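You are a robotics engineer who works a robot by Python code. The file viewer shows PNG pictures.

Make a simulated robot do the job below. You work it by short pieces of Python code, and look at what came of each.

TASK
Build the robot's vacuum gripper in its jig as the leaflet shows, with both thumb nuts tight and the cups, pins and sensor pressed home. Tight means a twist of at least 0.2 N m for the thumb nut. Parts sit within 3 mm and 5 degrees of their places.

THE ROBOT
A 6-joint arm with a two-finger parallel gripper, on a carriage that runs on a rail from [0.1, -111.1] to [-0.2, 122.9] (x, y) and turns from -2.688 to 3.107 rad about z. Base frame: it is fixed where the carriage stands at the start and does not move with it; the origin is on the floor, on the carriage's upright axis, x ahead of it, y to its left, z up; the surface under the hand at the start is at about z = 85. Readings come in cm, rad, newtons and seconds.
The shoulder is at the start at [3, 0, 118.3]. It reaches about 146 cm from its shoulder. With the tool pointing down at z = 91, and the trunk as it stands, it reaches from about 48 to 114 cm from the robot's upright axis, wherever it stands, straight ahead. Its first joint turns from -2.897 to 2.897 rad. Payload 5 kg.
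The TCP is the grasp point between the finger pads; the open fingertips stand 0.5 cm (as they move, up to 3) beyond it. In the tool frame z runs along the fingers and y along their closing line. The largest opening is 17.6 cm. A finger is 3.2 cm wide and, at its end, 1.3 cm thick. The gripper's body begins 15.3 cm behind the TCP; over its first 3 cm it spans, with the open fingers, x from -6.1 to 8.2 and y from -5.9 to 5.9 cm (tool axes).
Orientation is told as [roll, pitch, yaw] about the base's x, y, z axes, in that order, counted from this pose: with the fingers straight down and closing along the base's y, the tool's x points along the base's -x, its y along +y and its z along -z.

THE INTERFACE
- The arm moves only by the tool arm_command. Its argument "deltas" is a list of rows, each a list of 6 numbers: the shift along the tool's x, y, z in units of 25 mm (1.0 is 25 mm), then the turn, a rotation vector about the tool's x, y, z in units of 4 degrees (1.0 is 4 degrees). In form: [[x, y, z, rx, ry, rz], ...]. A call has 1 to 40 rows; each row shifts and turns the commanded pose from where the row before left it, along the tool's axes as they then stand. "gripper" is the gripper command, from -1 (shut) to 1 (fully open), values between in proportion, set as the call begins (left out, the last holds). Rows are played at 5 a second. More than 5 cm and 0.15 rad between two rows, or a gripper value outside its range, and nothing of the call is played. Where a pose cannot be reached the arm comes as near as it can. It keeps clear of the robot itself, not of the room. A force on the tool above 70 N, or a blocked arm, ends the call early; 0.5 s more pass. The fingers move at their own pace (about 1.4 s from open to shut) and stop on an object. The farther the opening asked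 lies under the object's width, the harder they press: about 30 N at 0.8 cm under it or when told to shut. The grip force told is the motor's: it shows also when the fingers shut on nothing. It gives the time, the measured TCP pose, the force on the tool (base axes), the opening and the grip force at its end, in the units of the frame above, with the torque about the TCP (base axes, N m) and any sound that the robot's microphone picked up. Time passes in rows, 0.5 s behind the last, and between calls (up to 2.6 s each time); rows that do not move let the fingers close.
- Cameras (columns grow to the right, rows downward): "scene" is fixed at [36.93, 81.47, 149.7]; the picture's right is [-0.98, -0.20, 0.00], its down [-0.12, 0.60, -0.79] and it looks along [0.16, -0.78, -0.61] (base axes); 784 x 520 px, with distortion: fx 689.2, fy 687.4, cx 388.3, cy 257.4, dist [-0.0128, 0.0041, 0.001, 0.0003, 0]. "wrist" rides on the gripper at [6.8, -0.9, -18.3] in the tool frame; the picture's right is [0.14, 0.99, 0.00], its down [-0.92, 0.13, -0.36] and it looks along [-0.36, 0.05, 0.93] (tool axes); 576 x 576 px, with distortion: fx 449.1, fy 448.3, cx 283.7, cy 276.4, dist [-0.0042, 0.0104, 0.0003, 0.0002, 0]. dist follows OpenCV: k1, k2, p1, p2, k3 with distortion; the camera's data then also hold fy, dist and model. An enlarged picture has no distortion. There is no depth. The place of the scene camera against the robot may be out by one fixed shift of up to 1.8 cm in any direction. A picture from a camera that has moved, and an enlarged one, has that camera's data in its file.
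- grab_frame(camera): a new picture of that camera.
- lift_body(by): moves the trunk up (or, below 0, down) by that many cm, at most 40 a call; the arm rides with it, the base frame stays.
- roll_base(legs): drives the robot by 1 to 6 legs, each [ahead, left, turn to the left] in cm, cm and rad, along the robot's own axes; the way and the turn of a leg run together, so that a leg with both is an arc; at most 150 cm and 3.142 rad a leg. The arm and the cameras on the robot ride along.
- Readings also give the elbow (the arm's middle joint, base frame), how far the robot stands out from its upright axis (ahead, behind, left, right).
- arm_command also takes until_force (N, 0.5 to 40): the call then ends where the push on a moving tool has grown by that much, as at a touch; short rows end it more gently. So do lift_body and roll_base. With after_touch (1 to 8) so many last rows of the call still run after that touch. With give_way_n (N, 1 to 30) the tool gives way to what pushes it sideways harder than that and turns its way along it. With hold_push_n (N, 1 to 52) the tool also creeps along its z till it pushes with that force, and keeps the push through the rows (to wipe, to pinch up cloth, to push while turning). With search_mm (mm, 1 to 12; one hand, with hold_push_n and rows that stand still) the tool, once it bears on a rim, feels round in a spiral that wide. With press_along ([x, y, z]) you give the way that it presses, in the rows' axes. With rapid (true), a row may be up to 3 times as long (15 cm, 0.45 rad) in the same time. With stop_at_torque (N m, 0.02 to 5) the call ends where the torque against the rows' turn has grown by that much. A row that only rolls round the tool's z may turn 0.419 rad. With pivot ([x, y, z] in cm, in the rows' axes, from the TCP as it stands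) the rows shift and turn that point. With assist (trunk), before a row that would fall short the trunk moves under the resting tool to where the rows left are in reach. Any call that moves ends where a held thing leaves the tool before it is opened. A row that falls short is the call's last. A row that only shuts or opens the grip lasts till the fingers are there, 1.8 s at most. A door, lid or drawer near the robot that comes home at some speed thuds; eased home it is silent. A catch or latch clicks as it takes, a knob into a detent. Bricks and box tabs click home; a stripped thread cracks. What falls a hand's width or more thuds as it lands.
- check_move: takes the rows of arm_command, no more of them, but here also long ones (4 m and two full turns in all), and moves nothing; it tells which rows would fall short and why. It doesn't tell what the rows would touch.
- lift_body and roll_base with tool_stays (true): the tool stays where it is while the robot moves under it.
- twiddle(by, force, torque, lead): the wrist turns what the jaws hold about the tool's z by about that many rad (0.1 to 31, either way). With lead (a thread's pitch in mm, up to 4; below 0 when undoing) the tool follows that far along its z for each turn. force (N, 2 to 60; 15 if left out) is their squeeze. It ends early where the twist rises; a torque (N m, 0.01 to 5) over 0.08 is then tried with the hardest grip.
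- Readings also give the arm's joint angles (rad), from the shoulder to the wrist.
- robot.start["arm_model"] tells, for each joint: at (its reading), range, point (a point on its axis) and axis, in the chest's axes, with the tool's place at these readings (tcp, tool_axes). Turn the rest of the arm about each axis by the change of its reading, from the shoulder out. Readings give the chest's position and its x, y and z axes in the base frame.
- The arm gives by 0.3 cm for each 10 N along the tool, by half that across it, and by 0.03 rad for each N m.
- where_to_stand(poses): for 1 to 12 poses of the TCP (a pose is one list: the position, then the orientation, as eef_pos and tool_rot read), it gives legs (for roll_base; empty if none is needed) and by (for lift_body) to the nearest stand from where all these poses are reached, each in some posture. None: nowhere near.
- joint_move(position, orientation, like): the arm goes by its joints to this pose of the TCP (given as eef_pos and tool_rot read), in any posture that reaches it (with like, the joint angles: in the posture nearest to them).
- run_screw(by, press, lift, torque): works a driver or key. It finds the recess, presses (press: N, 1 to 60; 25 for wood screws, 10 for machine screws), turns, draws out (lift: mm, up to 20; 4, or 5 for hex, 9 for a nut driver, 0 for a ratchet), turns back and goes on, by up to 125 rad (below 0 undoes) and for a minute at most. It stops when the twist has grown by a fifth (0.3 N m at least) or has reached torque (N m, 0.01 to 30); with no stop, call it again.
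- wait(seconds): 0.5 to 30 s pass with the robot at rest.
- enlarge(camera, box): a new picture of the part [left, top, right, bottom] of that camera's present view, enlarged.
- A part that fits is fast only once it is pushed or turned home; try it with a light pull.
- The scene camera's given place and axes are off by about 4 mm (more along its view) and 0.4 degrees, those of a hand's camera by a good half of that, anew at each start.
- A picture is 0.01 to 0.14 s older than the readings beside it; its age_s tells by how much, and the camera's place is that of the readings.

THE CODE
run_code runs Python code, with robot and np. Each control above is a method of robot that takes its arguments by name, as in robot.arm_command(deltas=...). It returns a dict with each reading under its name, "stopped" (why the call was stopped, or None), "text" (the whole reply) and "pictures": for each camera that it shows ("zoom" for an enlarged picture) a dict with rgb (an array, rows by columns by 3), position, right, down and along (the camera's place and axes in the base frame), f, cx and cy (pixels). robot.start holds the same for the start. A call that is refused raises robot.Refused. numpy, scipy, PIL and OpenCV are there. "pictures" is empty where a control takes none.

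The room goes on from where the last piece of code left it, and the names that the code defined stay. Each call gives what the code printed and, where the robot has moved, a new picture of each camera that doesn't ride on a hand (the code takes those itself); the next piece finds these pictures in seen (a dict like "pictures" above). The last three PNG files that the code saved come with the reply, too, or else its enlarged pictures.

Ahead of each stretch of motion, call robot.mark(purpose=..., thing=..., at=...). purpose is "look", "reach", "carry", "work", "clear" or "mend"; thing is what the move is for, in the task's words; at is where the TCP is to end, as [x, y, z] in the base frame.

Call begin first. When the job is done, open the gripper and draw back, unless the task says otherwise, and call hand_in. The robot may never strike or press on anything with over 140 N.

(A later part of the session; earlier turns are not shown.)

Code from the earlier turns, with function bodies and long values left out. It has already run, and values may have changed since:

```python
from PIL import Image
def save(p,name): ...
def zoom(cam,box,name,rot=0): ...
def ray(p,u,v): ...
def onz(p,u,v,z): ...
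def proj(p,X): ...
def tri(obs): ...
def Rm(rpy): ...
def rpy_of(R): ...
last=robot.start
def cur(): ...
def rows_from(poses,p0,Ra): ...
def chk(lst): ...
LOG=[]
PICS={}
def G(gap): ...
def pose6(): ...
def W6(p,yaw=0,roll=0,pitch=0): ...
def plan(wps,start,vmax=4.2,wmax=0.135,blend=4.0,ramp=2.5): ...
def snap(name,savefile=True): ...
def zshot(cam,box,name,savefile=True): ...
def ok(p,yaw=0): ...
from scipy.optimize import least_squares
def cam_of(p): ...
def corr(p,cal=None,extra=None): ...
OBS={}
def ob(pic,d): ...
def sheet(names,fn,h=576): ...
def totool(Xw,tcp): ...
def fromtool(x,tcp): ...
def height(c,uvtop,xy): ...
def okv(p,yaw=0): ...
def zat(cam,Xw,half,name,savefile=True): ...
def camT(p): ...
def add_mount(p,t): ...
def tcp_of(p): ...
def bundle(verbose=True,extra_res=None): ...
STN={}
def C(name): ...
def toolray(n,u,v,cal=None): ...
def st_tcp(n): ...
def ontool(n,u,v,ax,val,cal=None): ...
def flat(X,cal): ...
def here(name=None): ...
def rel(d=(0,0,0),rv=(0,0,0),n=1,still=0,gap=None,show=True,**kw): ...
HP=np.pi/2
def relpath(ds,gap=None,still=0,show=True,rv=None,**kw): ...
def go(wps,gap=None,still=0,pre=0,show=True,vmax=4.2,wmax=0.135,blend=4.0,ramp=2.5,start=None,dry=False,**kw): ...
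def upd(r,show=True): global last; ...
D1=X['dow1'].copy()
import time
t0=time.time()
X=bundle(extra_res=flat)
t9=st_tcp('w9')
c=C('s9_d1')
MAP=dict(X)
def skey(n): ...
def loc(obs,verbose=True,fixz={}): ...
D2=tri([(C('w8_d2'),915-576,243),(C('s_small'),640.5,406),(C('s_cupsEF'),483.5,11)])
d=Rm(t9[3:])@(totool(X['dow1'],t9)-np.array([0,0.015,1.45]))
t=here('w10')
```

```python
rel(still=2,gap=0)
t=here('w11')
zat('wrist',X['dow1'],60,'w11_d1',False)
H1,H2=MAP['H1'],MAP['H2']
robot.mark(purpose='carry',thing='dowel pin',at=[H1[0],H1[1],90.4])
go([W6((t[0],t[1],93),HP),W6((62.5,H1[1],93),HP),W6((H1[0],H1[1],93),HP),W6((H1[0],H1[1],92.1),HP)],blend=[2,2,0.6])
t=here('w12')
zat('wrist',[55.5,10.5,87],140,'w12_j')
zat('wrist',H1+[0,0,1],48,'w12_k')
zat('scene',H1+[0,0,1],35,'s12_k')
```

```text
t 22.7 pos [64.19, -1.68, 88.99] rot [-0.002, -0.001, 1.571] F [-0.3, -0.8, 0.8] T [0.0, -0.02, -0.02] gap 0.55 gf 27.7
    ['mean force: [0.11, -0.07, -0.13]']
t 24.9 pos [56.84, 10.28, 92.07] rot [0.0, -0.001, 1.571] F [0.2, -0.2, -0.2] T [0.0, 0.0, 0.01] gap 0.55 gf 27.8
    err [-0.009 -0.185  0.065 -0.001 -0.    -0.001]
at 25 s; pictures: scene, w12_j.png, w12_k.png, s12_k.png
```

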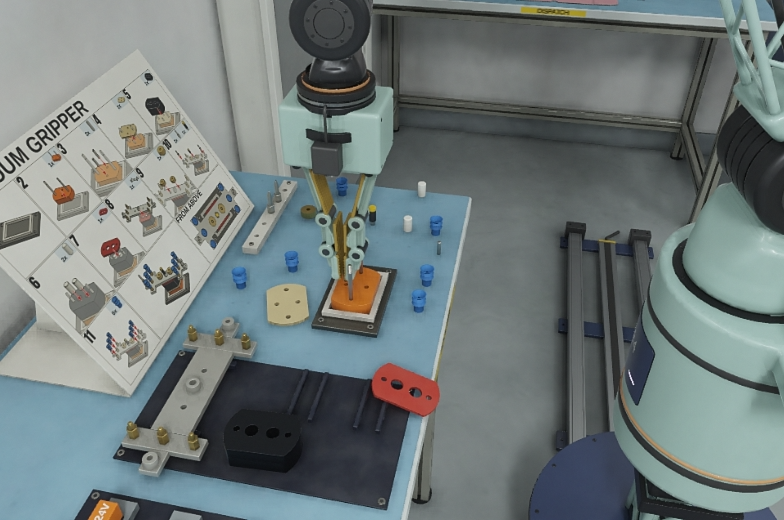

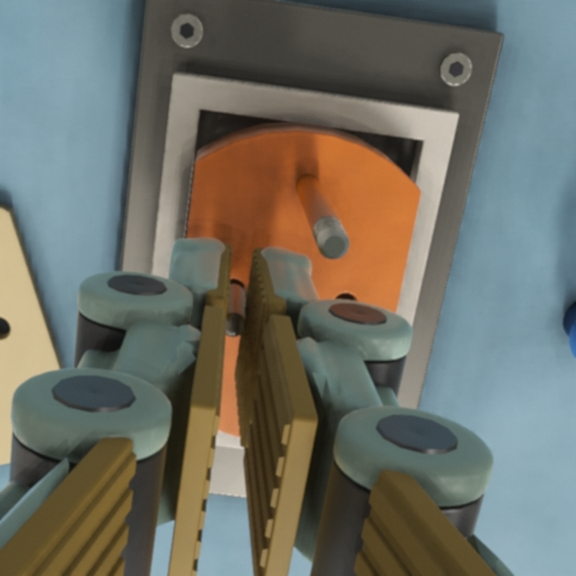

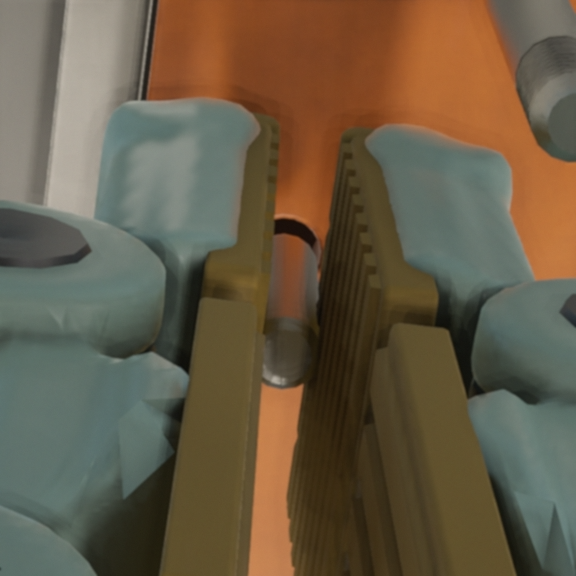

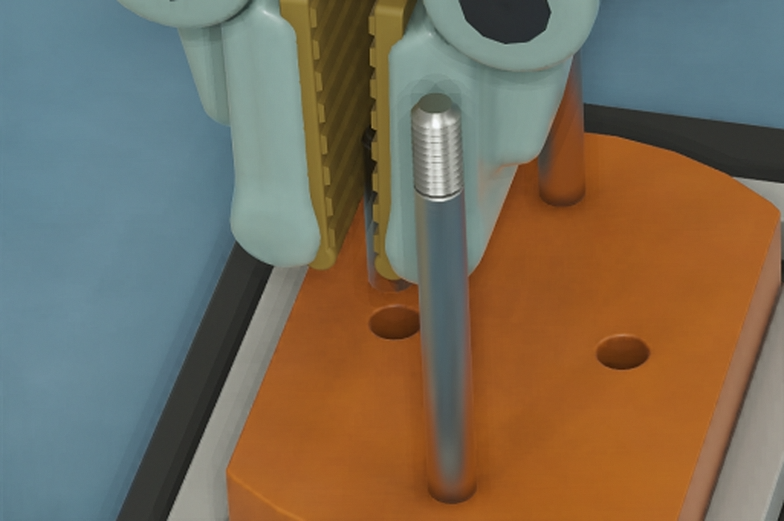

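```python
from PIL import ImageDraw
def overlay(n,circs,fn=None,scale=1,crop=None):
    im=Image.fromarray(PICS[n]['rgb']).convert('RGB'); c=C(n)
    if crop: im=im.crop(crop)
    im=im.resize((im.width*scale,im.height*scale),Image.BICUBIC); dr=ImageDraw.Draw(im)
    for Xc,r,col in circs:
        a=np.linspace(0,2*np.pi,37); P=np.array(Xc)+r*np.stack([np.cos(a),np.sin(a),0*a],1)
        uv=proj(c,P)
        if crop: uv=uv-np.array(crop[:2])
        for u,v in (uv+0.5)*scale-0.5: dr.ellipse([u-0.8,v-0.8,u+0.8,v+0.8],fill=col)
    if fn: im.save(fn)
    return im
def side(ims,fn):
    W=sum(i.width for i in ims); o=Image.new('RGB',(W,max(i.height for i in ims))); x=0
    for i in ims: o.paste(i,(x,0)); x+=i.width
    o.save(fn)
MAP['S2']=2*(H1+H2)/2-MAP['S1']; MAP['S2'][2]=MAP['S1'][2]
print(MAP['S2'],onz(C('w8_j'),306.5,242.5,MAP['S1'][2]))
MAP['S2']=onz(C('w8_j'),306.5,242.5,MAP['S1'][2])
Xn,t12=loc({'w12_j':dict(jC=(187.5,31),jA=(456,69),oc=(173,73),oa=(459,113),ic=(200,110),ia=(422,140),Cc4=(419,187),S2=(333,243))})
t11=PICS['w11']['tcp']; print(t11)
top=ontool('w12_k',286,356,2,1.33); print('top in tool',top)
bot=top+[0,0,2.38]
Tw,Bw=fromtool(top,t12),fromtool(bot,t12); print(Tw,Bw,H1-Bw)
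cs=[(H1,0.29,'lime'),(Tw,0.275,'red'),(Bw+[0,0,0.08],0.275,'yellow')]
side([overlay('w12_k',cs,scale=2,crop=(190,170,400,430)),overlay('s12_k',cs,scale=2,crop=(290,100,500,360)),Image.fromarray(PICS['w11_d1']['rgb'])],'a.png')
```

```text
[55.504  7.582 93.798] [55.526  7.567 93.798]
stn [-0.025  0.002  0.03   0.066 -0.008  0.479] tcp [57.002 10.347 92.29  -0.001 -0.     1.569] {'w12_j': 1.3}
[64.255 -1.812 89.031 -0.     0.001  1.569]
top in tool [-0.051  0.041  1.33 ]
[56.962 10.399 90.96 ] [56.965 10.399 88.58 ] [-0.021  0.098 -0.69 ]
at 25 s; pictures: a.png
```

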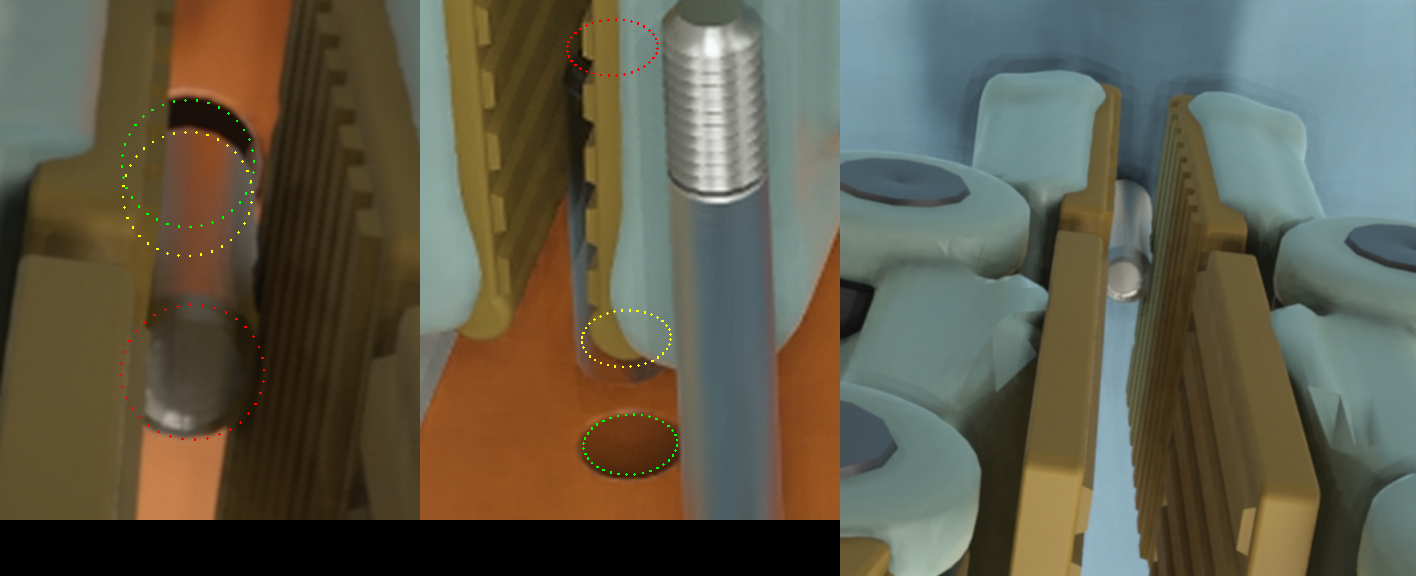

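```python
relpath([(-0.025,0.06,-0.1)]+[(0,0,-0.2)]*10,until_force=10)
t=here('w13'); print(t, t[2]-t12[2])
zat('wrist',H1+[0,0,1],48,'w13_k',False)
zat('scene',H1+[0,0,1],35,'s13_k',False)
sheet(['w13_k','s13_k'],'a.png')
```

```text
t 27.4 pos [56.91, 10.48, 90.86] rot [-0.002, -0.001, 1.571] F [-0.1, -0.2, 1.3] T [-0.03, -0.01, 0.06] gap 0.55 gf 27.7
    ["stopped in row 10: the force on the tool changed by as much as was asked; the commanded pose now lies on the row's line, as far along as the tool got"]
[56.948 10.491 90.8   -0.001 -0.     1.57 ] -1.490592026403732
at 27 s; pictures: scene, a.png
```

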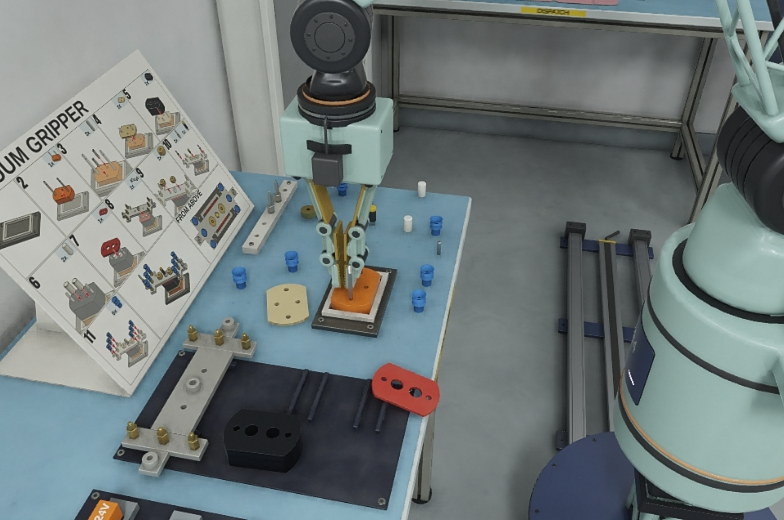

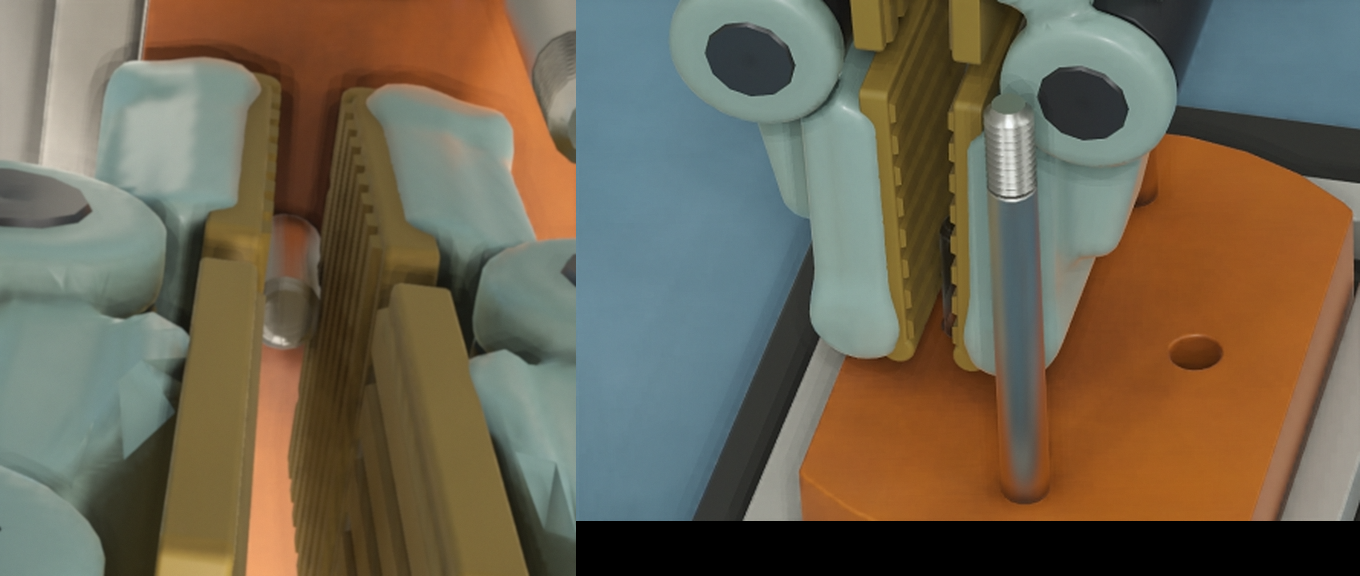

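```python
relpath([(0,0,-0.25)]*4,until_force=20)
t=here('w14'); print(t)
zat('wrist',H1+[0,0,1],48,'w14_k',False)
zat('scene',H1+[0,0,1],35,'s14_k',False)
sheet(['w14_k','s14_k'],'a.png')
```

```text
t 28.5 pos [56.93, 10.5, 90.31] rot [-0.002, -0.001, 1.571] F [-1.6, -0.4, 17.4] T [-0.01, 0.03, -0.01] gap 0.55 gf 28.0
[56.963 10.471 90.35  -0.002 -0.     1.571]
at 29 s; pictures: scene, a.png
```

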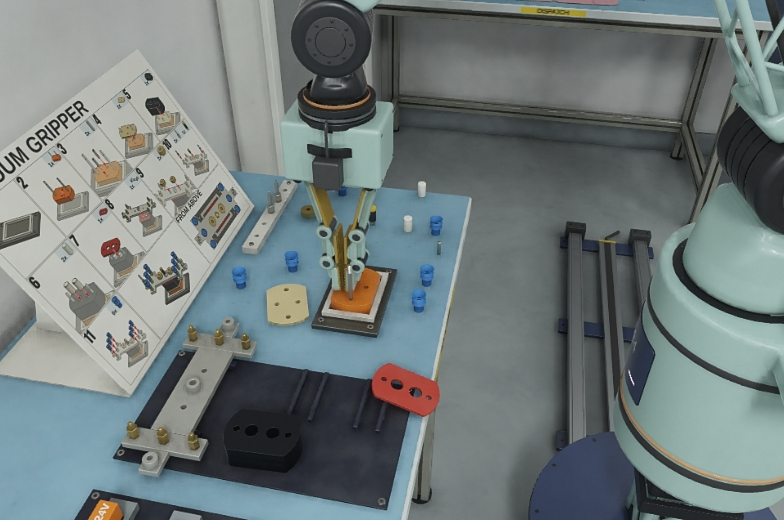

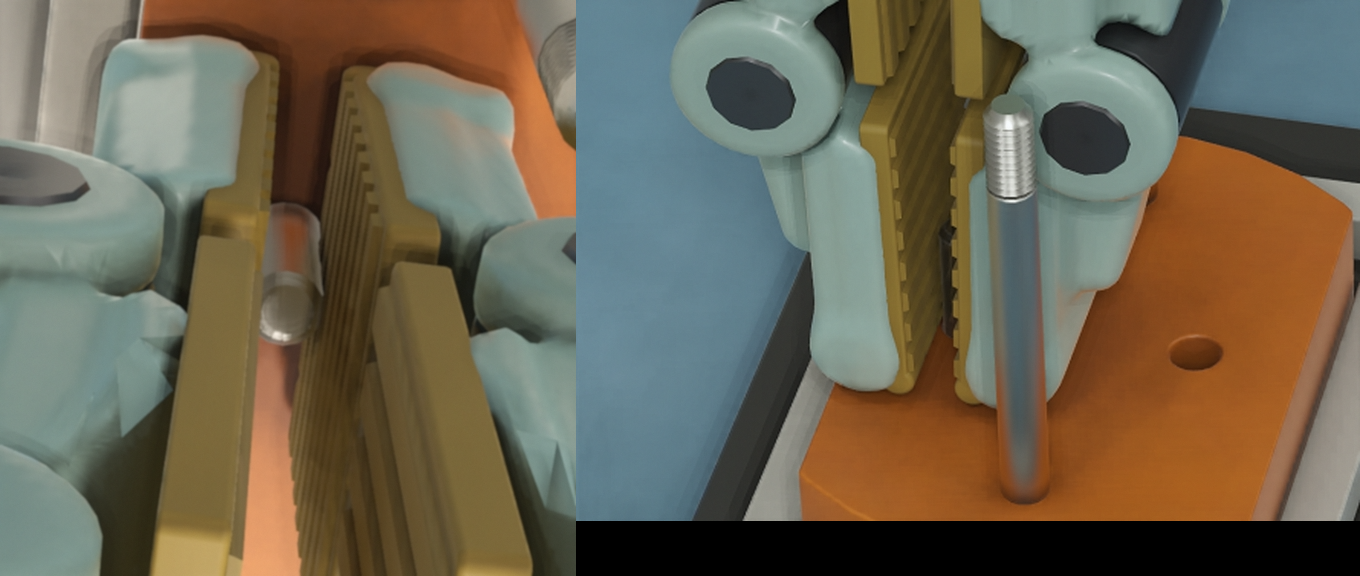

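```python
D2=MAP['dow2']
robot.mark(purpose='reach',thing='second dowel pin',at=[D2[0],D2[1],89.1])
st=here(); st[2]-=0.5   # commanded pose lies deeper by the arm's give
go([W6((st[0],10.5,93),HP),W6((51.5,10.5,94.2),HP),W6((D2[0],D2[1],94),HP),W6((D2[0],D2[1],91.3),HP)],gap=1.7,pre=2,blend=[1.0,1.2,2],start=st)
t=here('w15')
zat('wrist',D2,60,'w15_d',False)
zat('scene',D2+[0,0,1],35,'s15_d',False)
sheet(['w15_d','s15_d'],'a.png')
zat('scene',[55.5,10.5,88.5],50,'s15_j')
save(PICS['w15'],'w15.png')
```

```text
t 32.0 pos [45.68, -2.11, 91.14] rot [-0.002, -0.003, 1.571] F [-0.2, -0.2, 0.6] T [0.0, -0.14, 0.0] gap 1.7 gf 0.0
    err [-0.126  0.165 -0.124 -0.002 -0.001 -0.001]
at 32 s; pictures: scene, a.png, s15_j.png, w15.png
```

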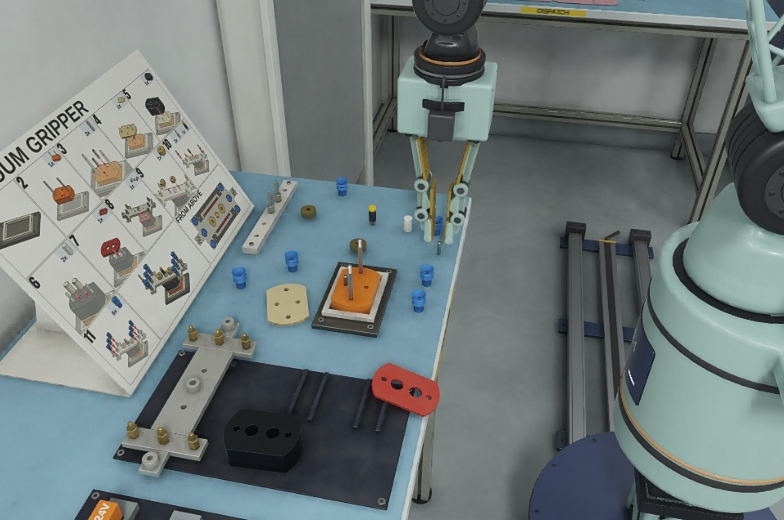

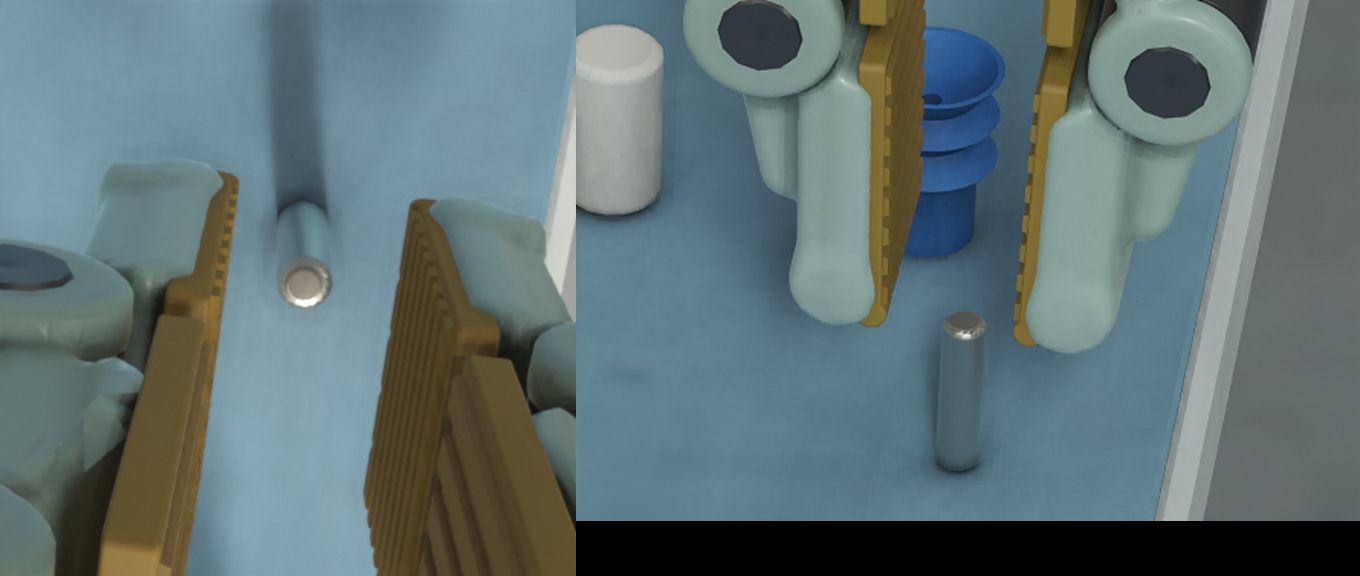

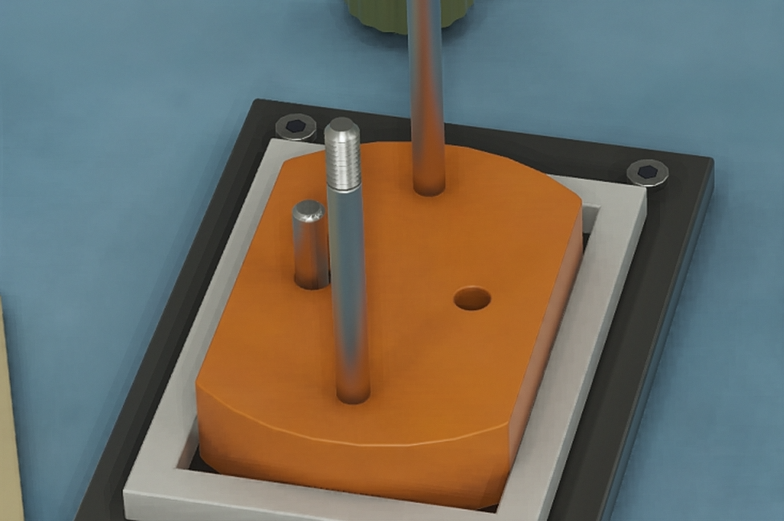

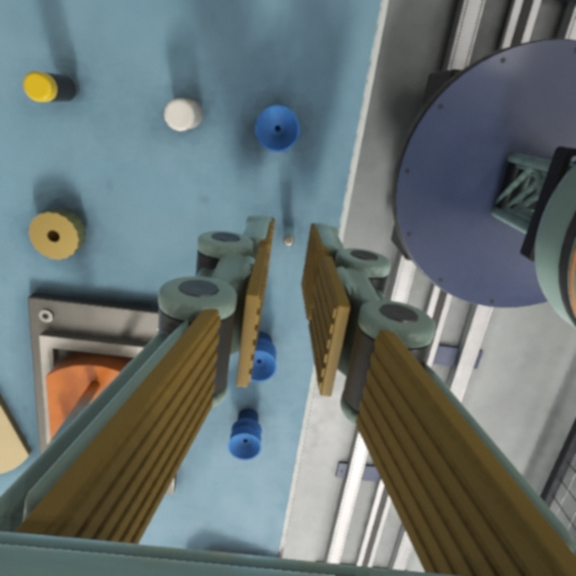

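```python
print('dowel1 top',height(C('s15_j'),(309,208),H1[:2]), onz(C('s15_j'),472,298,87.895),H2)
zshot('wrist',[150,70,320,240],'w15_fD',False); zshot('wrist',[0,50,230,280],'w15_sn',False)
Xn,t15=loc({'w15_d':dict(dow2=(305,283.5),fb_=(364,492)),'s15_d':dict(fb_=(1016-576,334))})
print(totool(D2,t15))
d=Rm(t15[3:])@(totool(D2,t15)-np.array([0,0.02,1.40])); print(d)
go([t15+np.r_[d[0],d[1],-0.8,0,0,0],t15+np.r_[d,0,0,0]],start=t15,vmax=2,blend=0.5)
t=here('w16')
zat('wrist',D2,60,'w16_d',False)
zat('scene',D2,35,'s16_d',False)
sheet(['w16_d','s16_d'],'a.png'); sheet(['w15_fD','w15_sn'],'b.png')
```

```text
dowel1 top [56.975 10.506 89.45 ] [54.061 10.523 87.895] [54.043 10.482 87.896]
stn [ 0.121  0.044  0.032  0.823 -2.037  0.451] tcp [45.772 -2.089 91.248 -0.004 -0.001  1.57 ] {'w15_d': 1.1, 's15_d': 1.2}
   fb_ [44.894 -0.513 88.887] tool [-1.572  0.887  2.361]
[0.21  0.011 3.561]
[ 0.017 -0.207 -2.161]
t 33.1 pos [45.89, -2.34, 89.16] rot [-0.002, -0.003, 1.571] F [0.5, 0.2, 0.0] T [-0.02, -0.01, 0.0] gap 1.7 gf 0.2
    err [ 0.036 -0.14   0.089  0.001 -0.    -0.001]
at 33 s; pictures: scene, a.png, b.png
```

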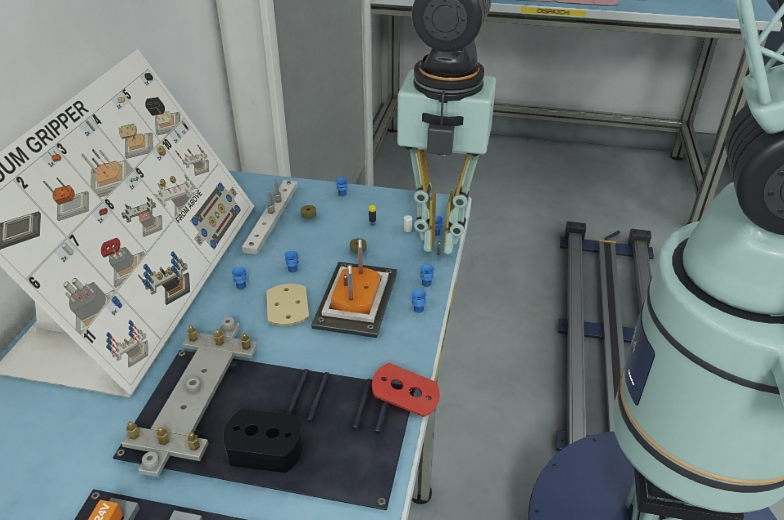

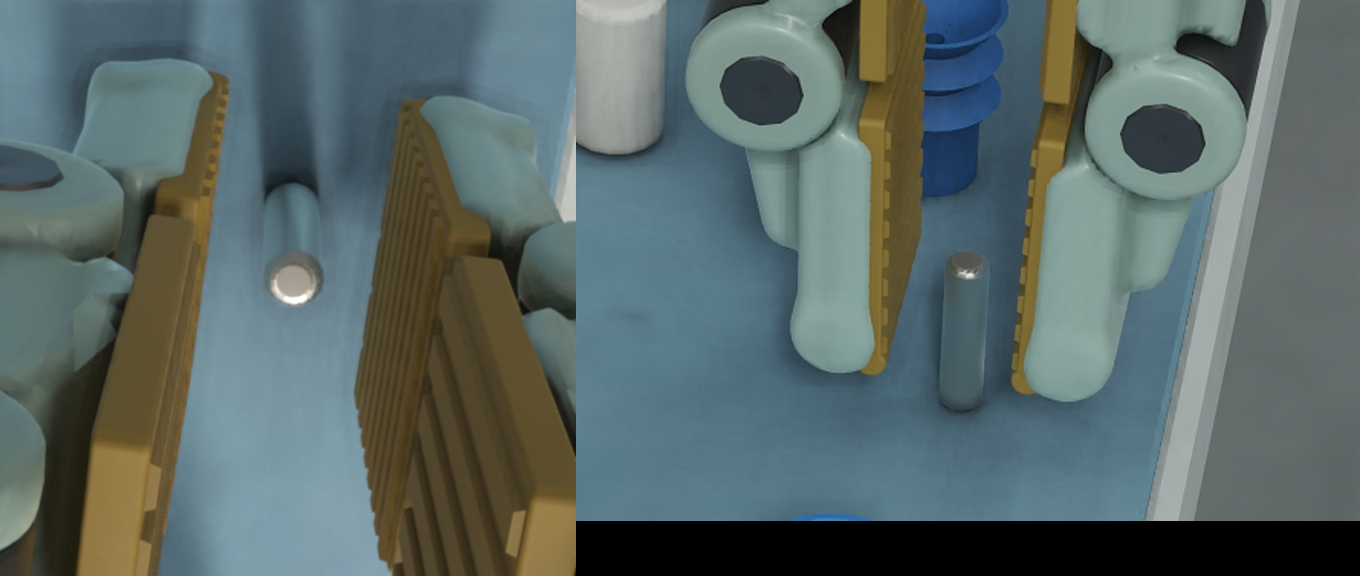

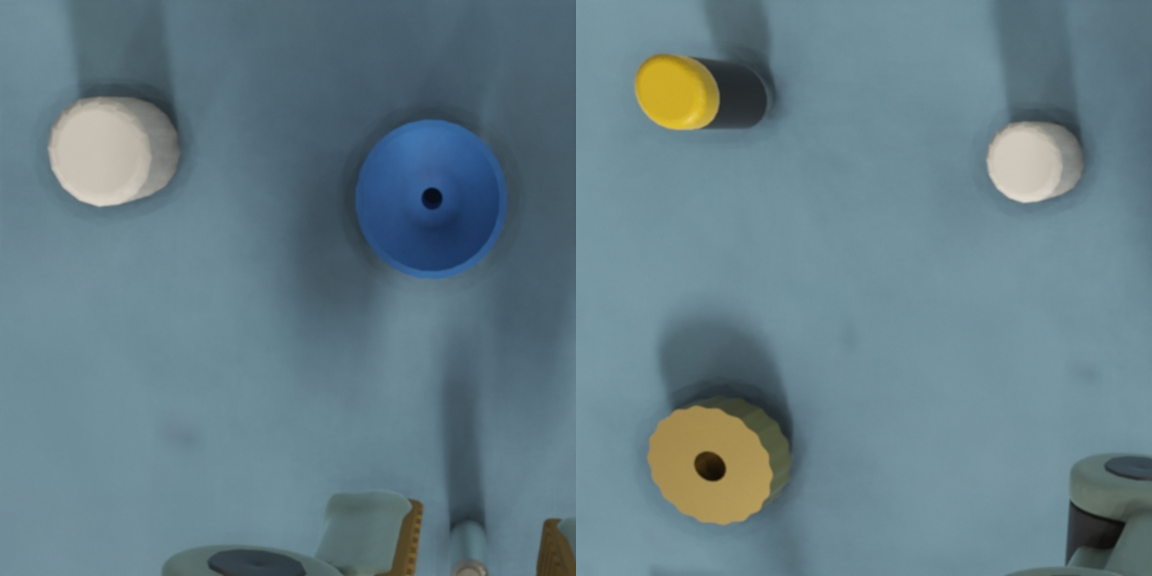

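```python
rel(still=2,gap=0)
t=here('w17')
zat('wrist',D2,60,'w17_d',False)
H2=np.array([54.055,10.51,87.895])
robot.mark(purpose='carry',thing='second dowel pin',at=[H2[0],H2[1],90.9])
go([W6((t[0],t[1],93.2),HP),W6((49,H2[1],93.2),HP),W6((H2[0],H2[1],93.2),HP),W6((H2[0],H2[1],92.2),HP)],blend=[2,2,0.6],still=1)
t=here('w18')
zat('wrist',[55.5,10.5,87],140,'w18_j')
zat('wrist',H2+[0,0,1],48,'w18_k')
zat('scene',H2+[0,0,1],35,'s18_k')
```

```text
t 34.3 pos [45.88, -2.34, 89.17] rot [-0.002, -0.001, 1.571] F [0.3, -0.1, -0.5] T [-0.02, 0.0, -0.01] gap 0.58 gf 28.1
    ['mean force: [0.06, 0.21, 0.22]']
t 36.4 pos [53.93, 10.54, 92.12] rot [0.002, 0.002, 1.573] F [1.0, -0.4, -0.1] T [0.04, -0.01, -0.01] gap 0.58 gf 28.0
    err [-0.15   0.003 -0.133  0.002  0.001  0.001]
at 36 s; pictures: scene, w18_j.png, w18_k.png, s18_k.png
```

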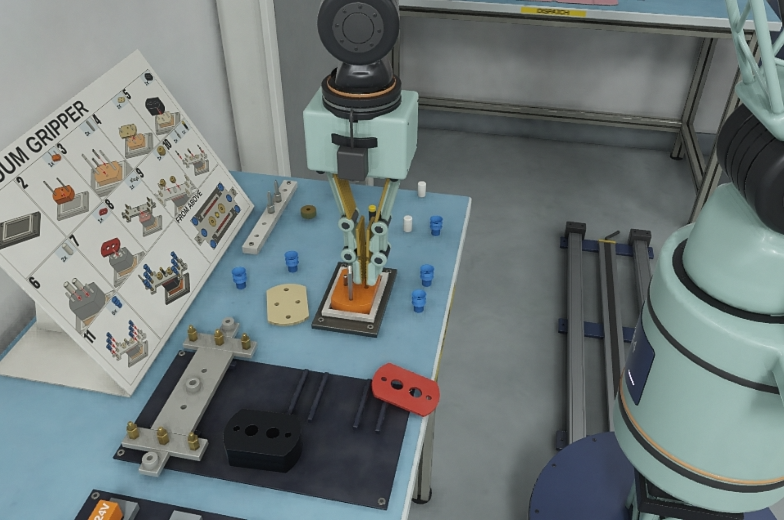

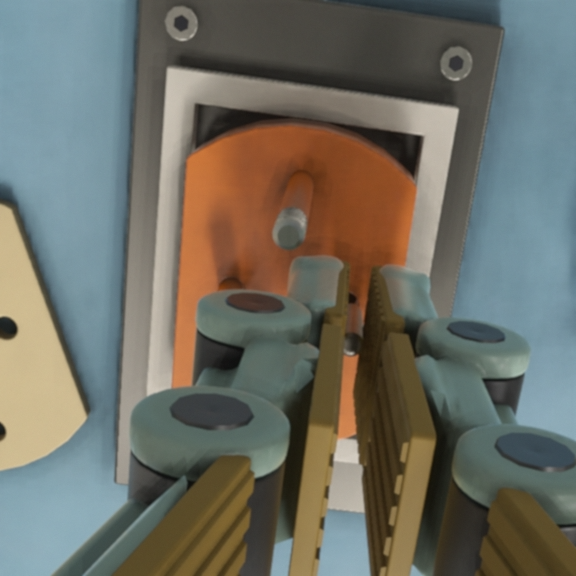

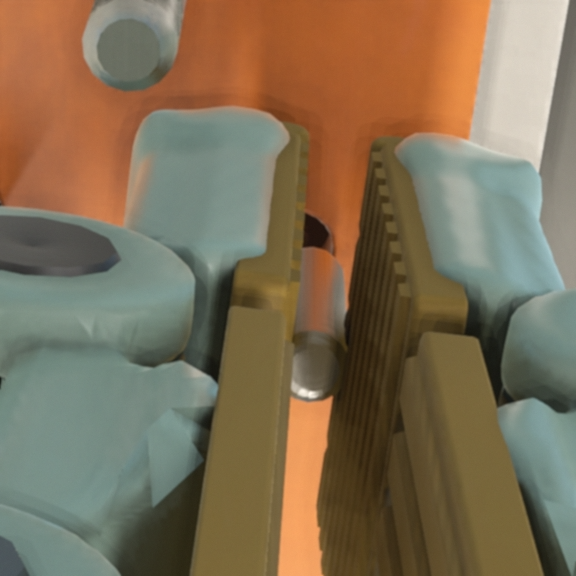

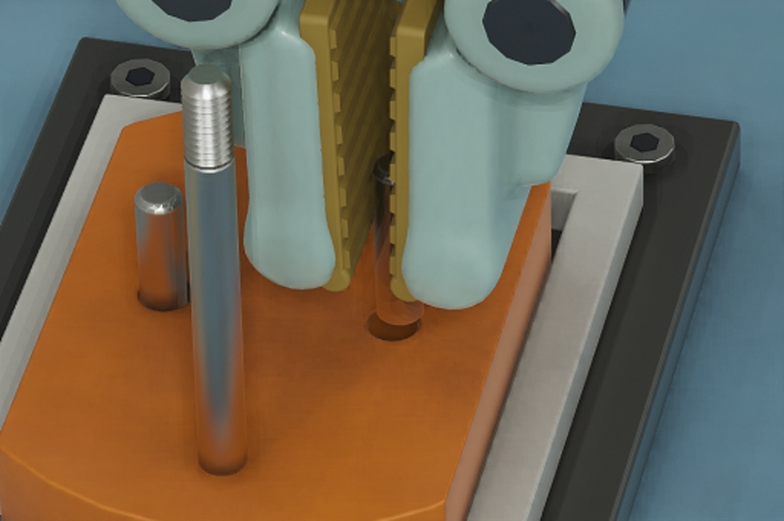

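```python
Xn,t18=loc({'w18_j':dict(jC=(181.5,23),jA=(456.5,63),oc=(167,66),oa=(458,107),ic=(195,104),ia=(423,135)),'w18_k':dict(S2=(129,47))})
top=ontool('w18_k',315,368,2,1.50); print('top in tool',top)
bot=top+[0,0,2.38]
Tw,Bw=fromtool(top,t18),fromtool(bot,t18); print(Tw,Bw,H2-Bw)
cs=[(H2,0.31,'lime'),(Tw,0.28,'red'),(Bw+[0,0,0.06],0.28,'yellow')]
side([overlay('w18_k',cs,scale=3,crop=(240,190,400,410)),overlay('s18_k',cs,scale=3,crop=(320,140,480,360))],'a.png')
```

```text
stn [ 0.052 -0.086 -0.015  5.428 -0.723 -0.148] tcp [53.947 10.501 92.035  0.001 -0.004  1.572] {'w18_j': 1.0, 'w18_k': 0.7}
top in tool [-0.137  0.048  1.5  ]
[53.897 10.644 90.535] [53.895 10.654 88.155] [ 0.16  -0.144 -0.26 ]
at 36 s; pictures: a.png
```

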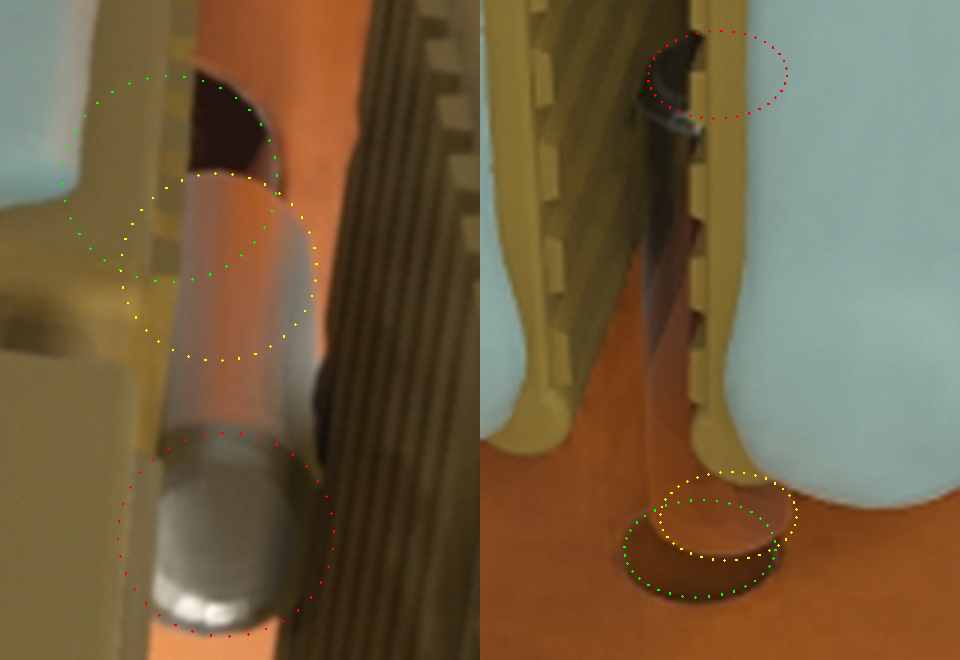

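```python
relpath([(0.115,-0.135,0),(0,0,-0.05)]+[(0,0,-0.2)]*9,until_force=11)
t=here('w19'); print(t, t[2]-t18[2])
zat('wrist',H2+[0,0,1],48,'w19_k',False)
zat('scene',H2+[0,0,1],35,'s19_k',False)
sheet(['w19_k','s19_k'],'a.png')
```

```text
t 39.0 pos [54.1, 10.39, 90.99] rot [0.003, 0.002, 1.573] F [-0.8, 1.3, 0.3] T [0.01, 0.0, 0.0] gap 0.58 gf 27.7
    ["stopped in row 11: the force on the tool changed by as much as was asked; the commanded pose now lies on the row's line, as far along as the tool got"]
[54.082 10.4   90.952  0.005  0.002  1.572] -1.082680777201162
at 39 s; pictures: scene, a.png
```

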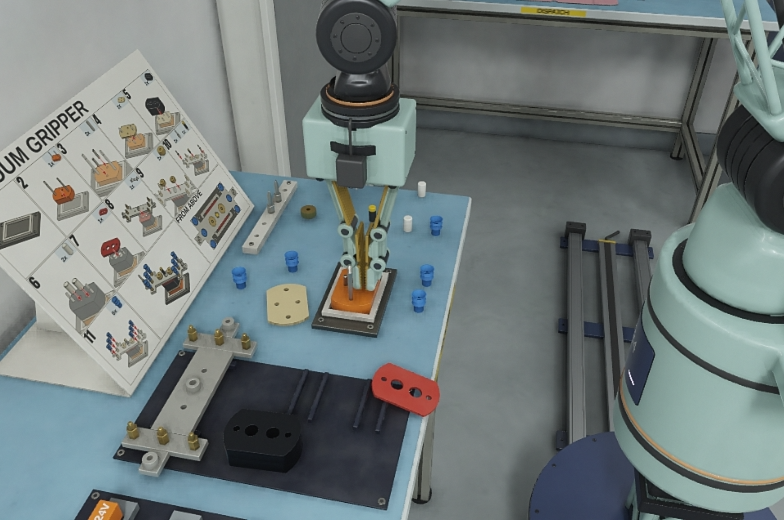

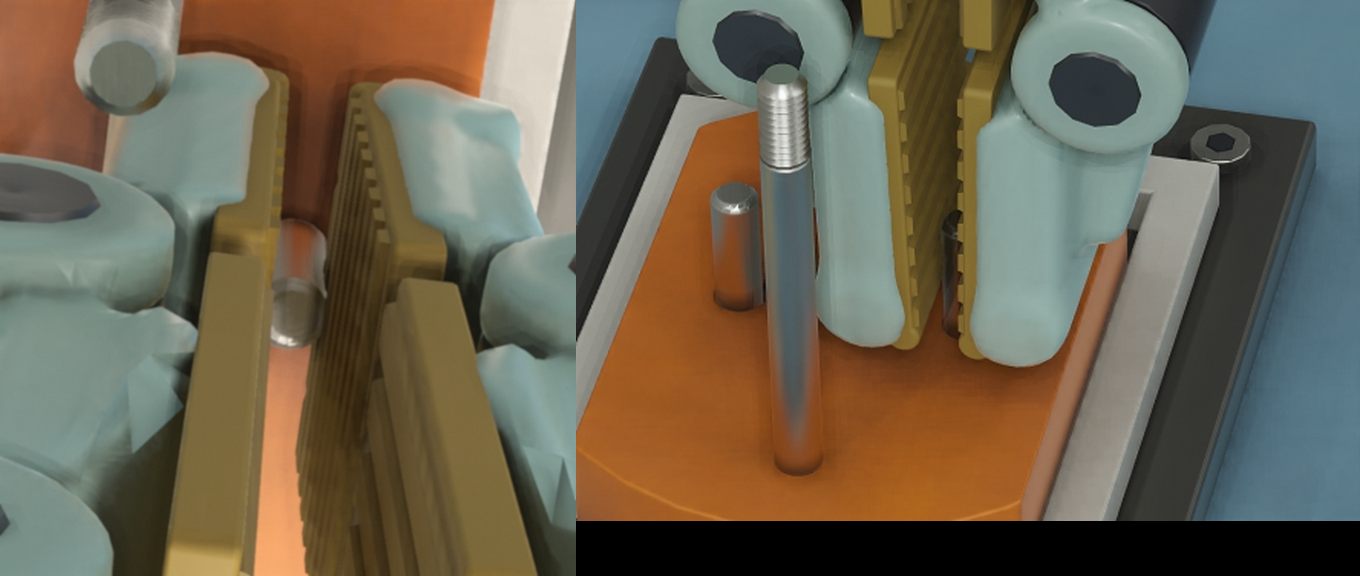

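```python
gc=np.mean([MAP[k] for k in ('g1','g2','g3','g4')],0); d=MAP['g2']-MAP['g1']; gy=np.arctan2(d[1],d[0]); print(gc,gy,np.linalg.norm(d),np.linalg.norm(MAP['g3']-MAP['g4']))
c=C('w1_jig'); print([onz(c,*uv,86.17) for uv in [(37,408),(494,468),(55,85),(547,156)]])
c=C('w1_gasket'); P=[onz(c,*uv,gc[2]) for uv in [(105,204),(401,135),(173,449),(455,386)]]; print(P)
u=np.array([np.cos(gy),np.sin(gy),0]); v=np.array([np.sin(gy),-np.cos(gy),0]); print([((p-gc)@u,(p-gc)@v) for p in P])
for g in (6.4,6.6,6.8): print(g, gc-v*(g/2+1.3)+u*1.6, gc+v*(g/2+1.3)-u*1.6)
print(MAP['cupAtop'])
```

```text
[64.634 13.629 85.769] 1.9366692573135968 5.781864888162624 2.883428621963829
[array([59.972,  3.583, 86.17 ]), array([59.903, 17.419, 86.17 ]), array([51.111,  3.552, 86.17 ]), array([51.073, 17.357, 86.17 ])]
[array([63.168,  9.7  , 85.769]), array([60.92 , 15.558, 85.769]), array([68.343, 11.746, 85.769]), array([66.106, 17.561, 85.769])]
[(np.float64(-3.1443453304438584), np.float64(-2.7745732122648814)), (np.float64(3.1300137847936287), np.float64(-2.7777593649758123)), (np.float64(-3.084852948934742), np.float64(2.789932579080628)), (np.float64(3.1453684943620006), np.float64(2.781095865735769))]
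6.4 [59.859 13.513 85.769] [69.408 13.745 85.769]
6.6 [59.766 13.477 85.769] [69.502 13.78  85.769]
6.8 [59.673 13.441 85.769] [69.595 13.816 85.769]
[72.488 11.011 88.061]
at 39 s; pictures: none, as the robot has not moved
```

```python
gp=gc-0.8*u+0.08*v
robot.mark(purpose='clear',thing='second dowel pin',at=[60,10.5,93.5])
st=here()
go([W6((st[0],10.47,93.4),HP),W6((60,10.5,93.6),HP)],gap=1.7,pre=2,blend=1.0,start=st)
robot.mark(purpose='reach',thing='gasket plate',at=[gp[0],gp[1],87.75])
go([W6((63,11.2,93.2),1.68),W6((gp[0],gp[1],92),gy),W6((gp[0],gp[1],89.3),gy)],gap=6.4,blend=1.5,still=1)
t=here('w20')
zat('wrist',gc,140,'w20_g')
zat('scene',gc+[-1,0,1],60,'s20_g')
zat('scene',[55.5,10.5,89.5],65,'s20_j')
```

```text
t 41.4 pos [60.03, 10.37, 93.7] rot [-0.004, -0.002, 1.573] F [0.4, -0.2, 0.5] T [0.02, -0.03, -0.01] gap 1.67 gf 0.1
    err [-0.005 -0.139  0.067 -0.003 -0.     0.   ]
t 43.0 pos [65.06, 13.01, 89.33] rot [0.001, 0.0, 1.938] F [1.0, 0.4, -0.9] T [0.04, -0.01, -0.02] gap 6.38 gf 0.1
    err [0.081 0.081 0.006 0.002 0.002 0.003]
at 43 s; pictures: scene, w20_g.png, s20_g.png, s20_j.png
```

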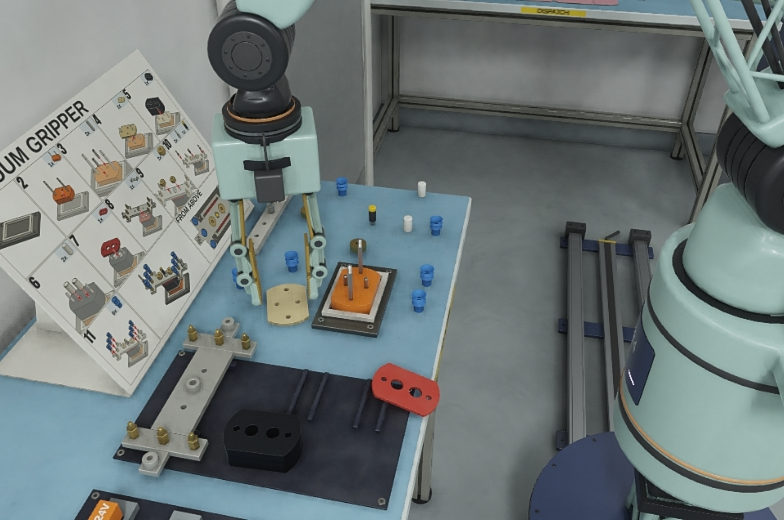

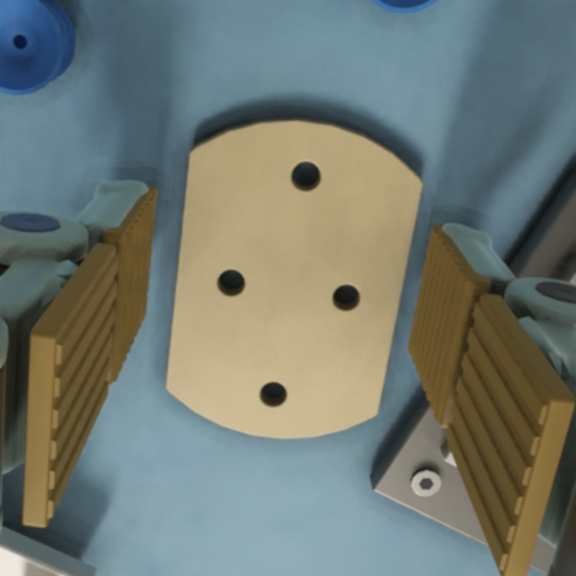

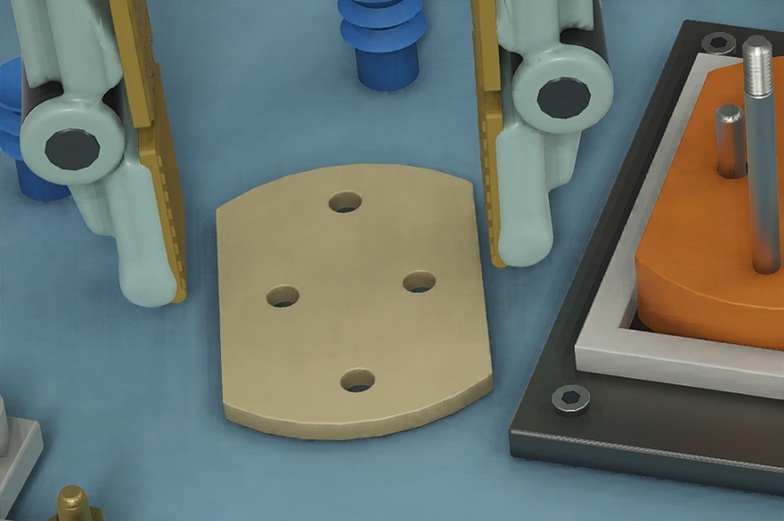

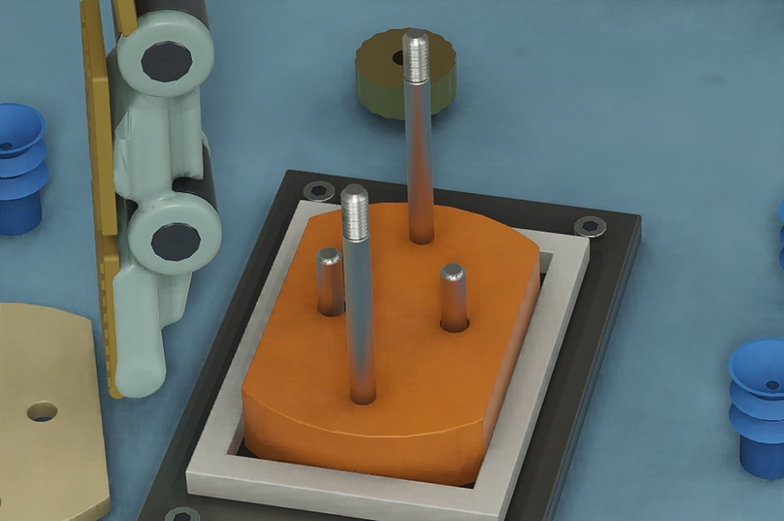

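```python
Xn,t20=loc({'w20_g':dict(g1=(306,176),g2=(273.5,394),g4=(231.5,282.5),g3=(346,297.5),jD=(426.5,482.5))})
print(totool(gc,t20))
c=C('s20_j'); print('dowel tops',height(c,(328.5,255),H1[:2]),height(c,(452.5,270.5),H2[:2]),'studs',onz(c,354,190,93.8),onz(c,414.5,34.5,93.8))
d=gp-t20[:3]; print(d)
relpath([(d[0]*0.8,d[1]*0.8,-0.4),(0,0,-0.45),(0,0,-0.35)]+[(0,0,-0.15)]*6,until_force=4)
t=here('w21'); print(t)
zat('scene',gc+[-1,0,1],60,'s21_g')
```

```text
stn [ 0.028 -0.019 -0.017 -0.383 -0.096 -1.761] tcp [65.132 12.953 89.263  0.002  0.003  1.938] {'w20_g': 0.8}
[-0.82   0.214  3.491]
dowel tops [56.992 10.511 89.417] [54.087 10.518 89.452] studs [55.496 13.414 93.8  ] [55.557  7.639 93.8  ]
[-0.137 -0.043 -3.493]
t 44.7 pos [64.78, 13.03, 87.92] rot [-0.001, 0.0, 1.938] F [0.2, 0.8, 0.1] T [0.02, -0.01, 0.0] gap 6.38 gf 0.0
    ["stopped in row 6: the force on the tool changed by as much as was asked; the commanded pose now lies on the row's line, as far along as the tool got"]
[64.75  12.93  87.959  0.001  0.001  1.938]
at 45 s; pictures: scene, s21_g.png
```

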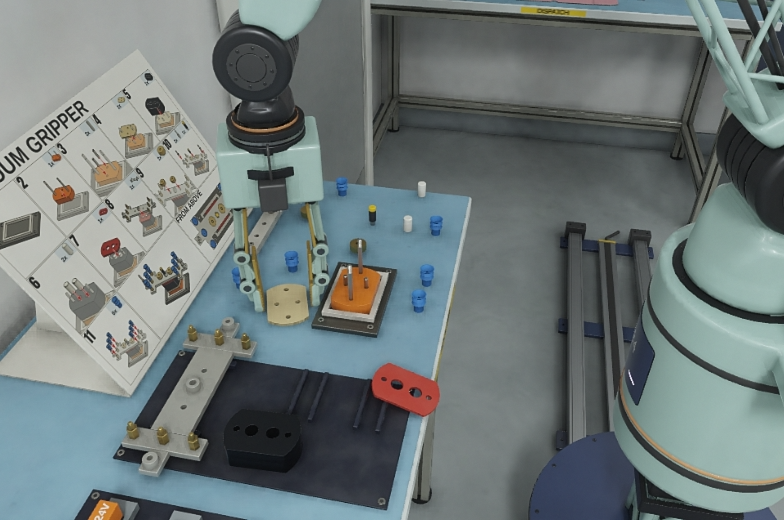

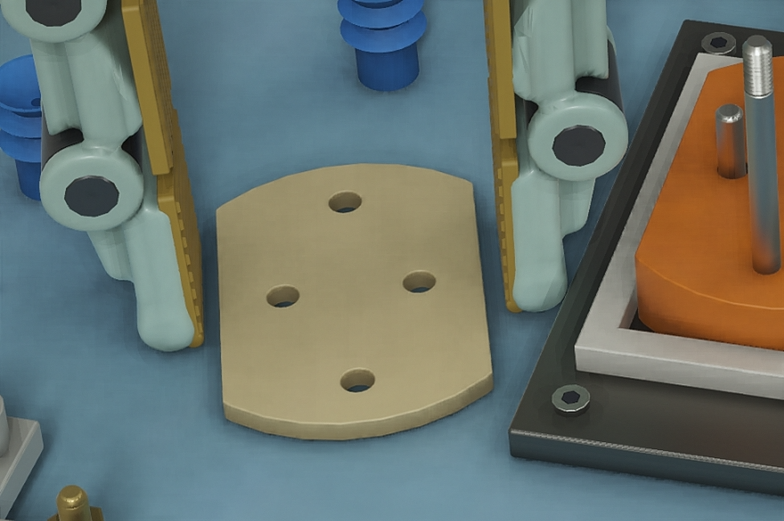

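```python
zat('wrist',gc,140,'w21_g')
zat('scene',[61,13,85.6],22,'s21_a')
zat('scene',[67.5,15,85.6],22,'s21_b')
```

```text
at 45 s; pictures: w21_g.png, s21_a.png, s21_b.png
```

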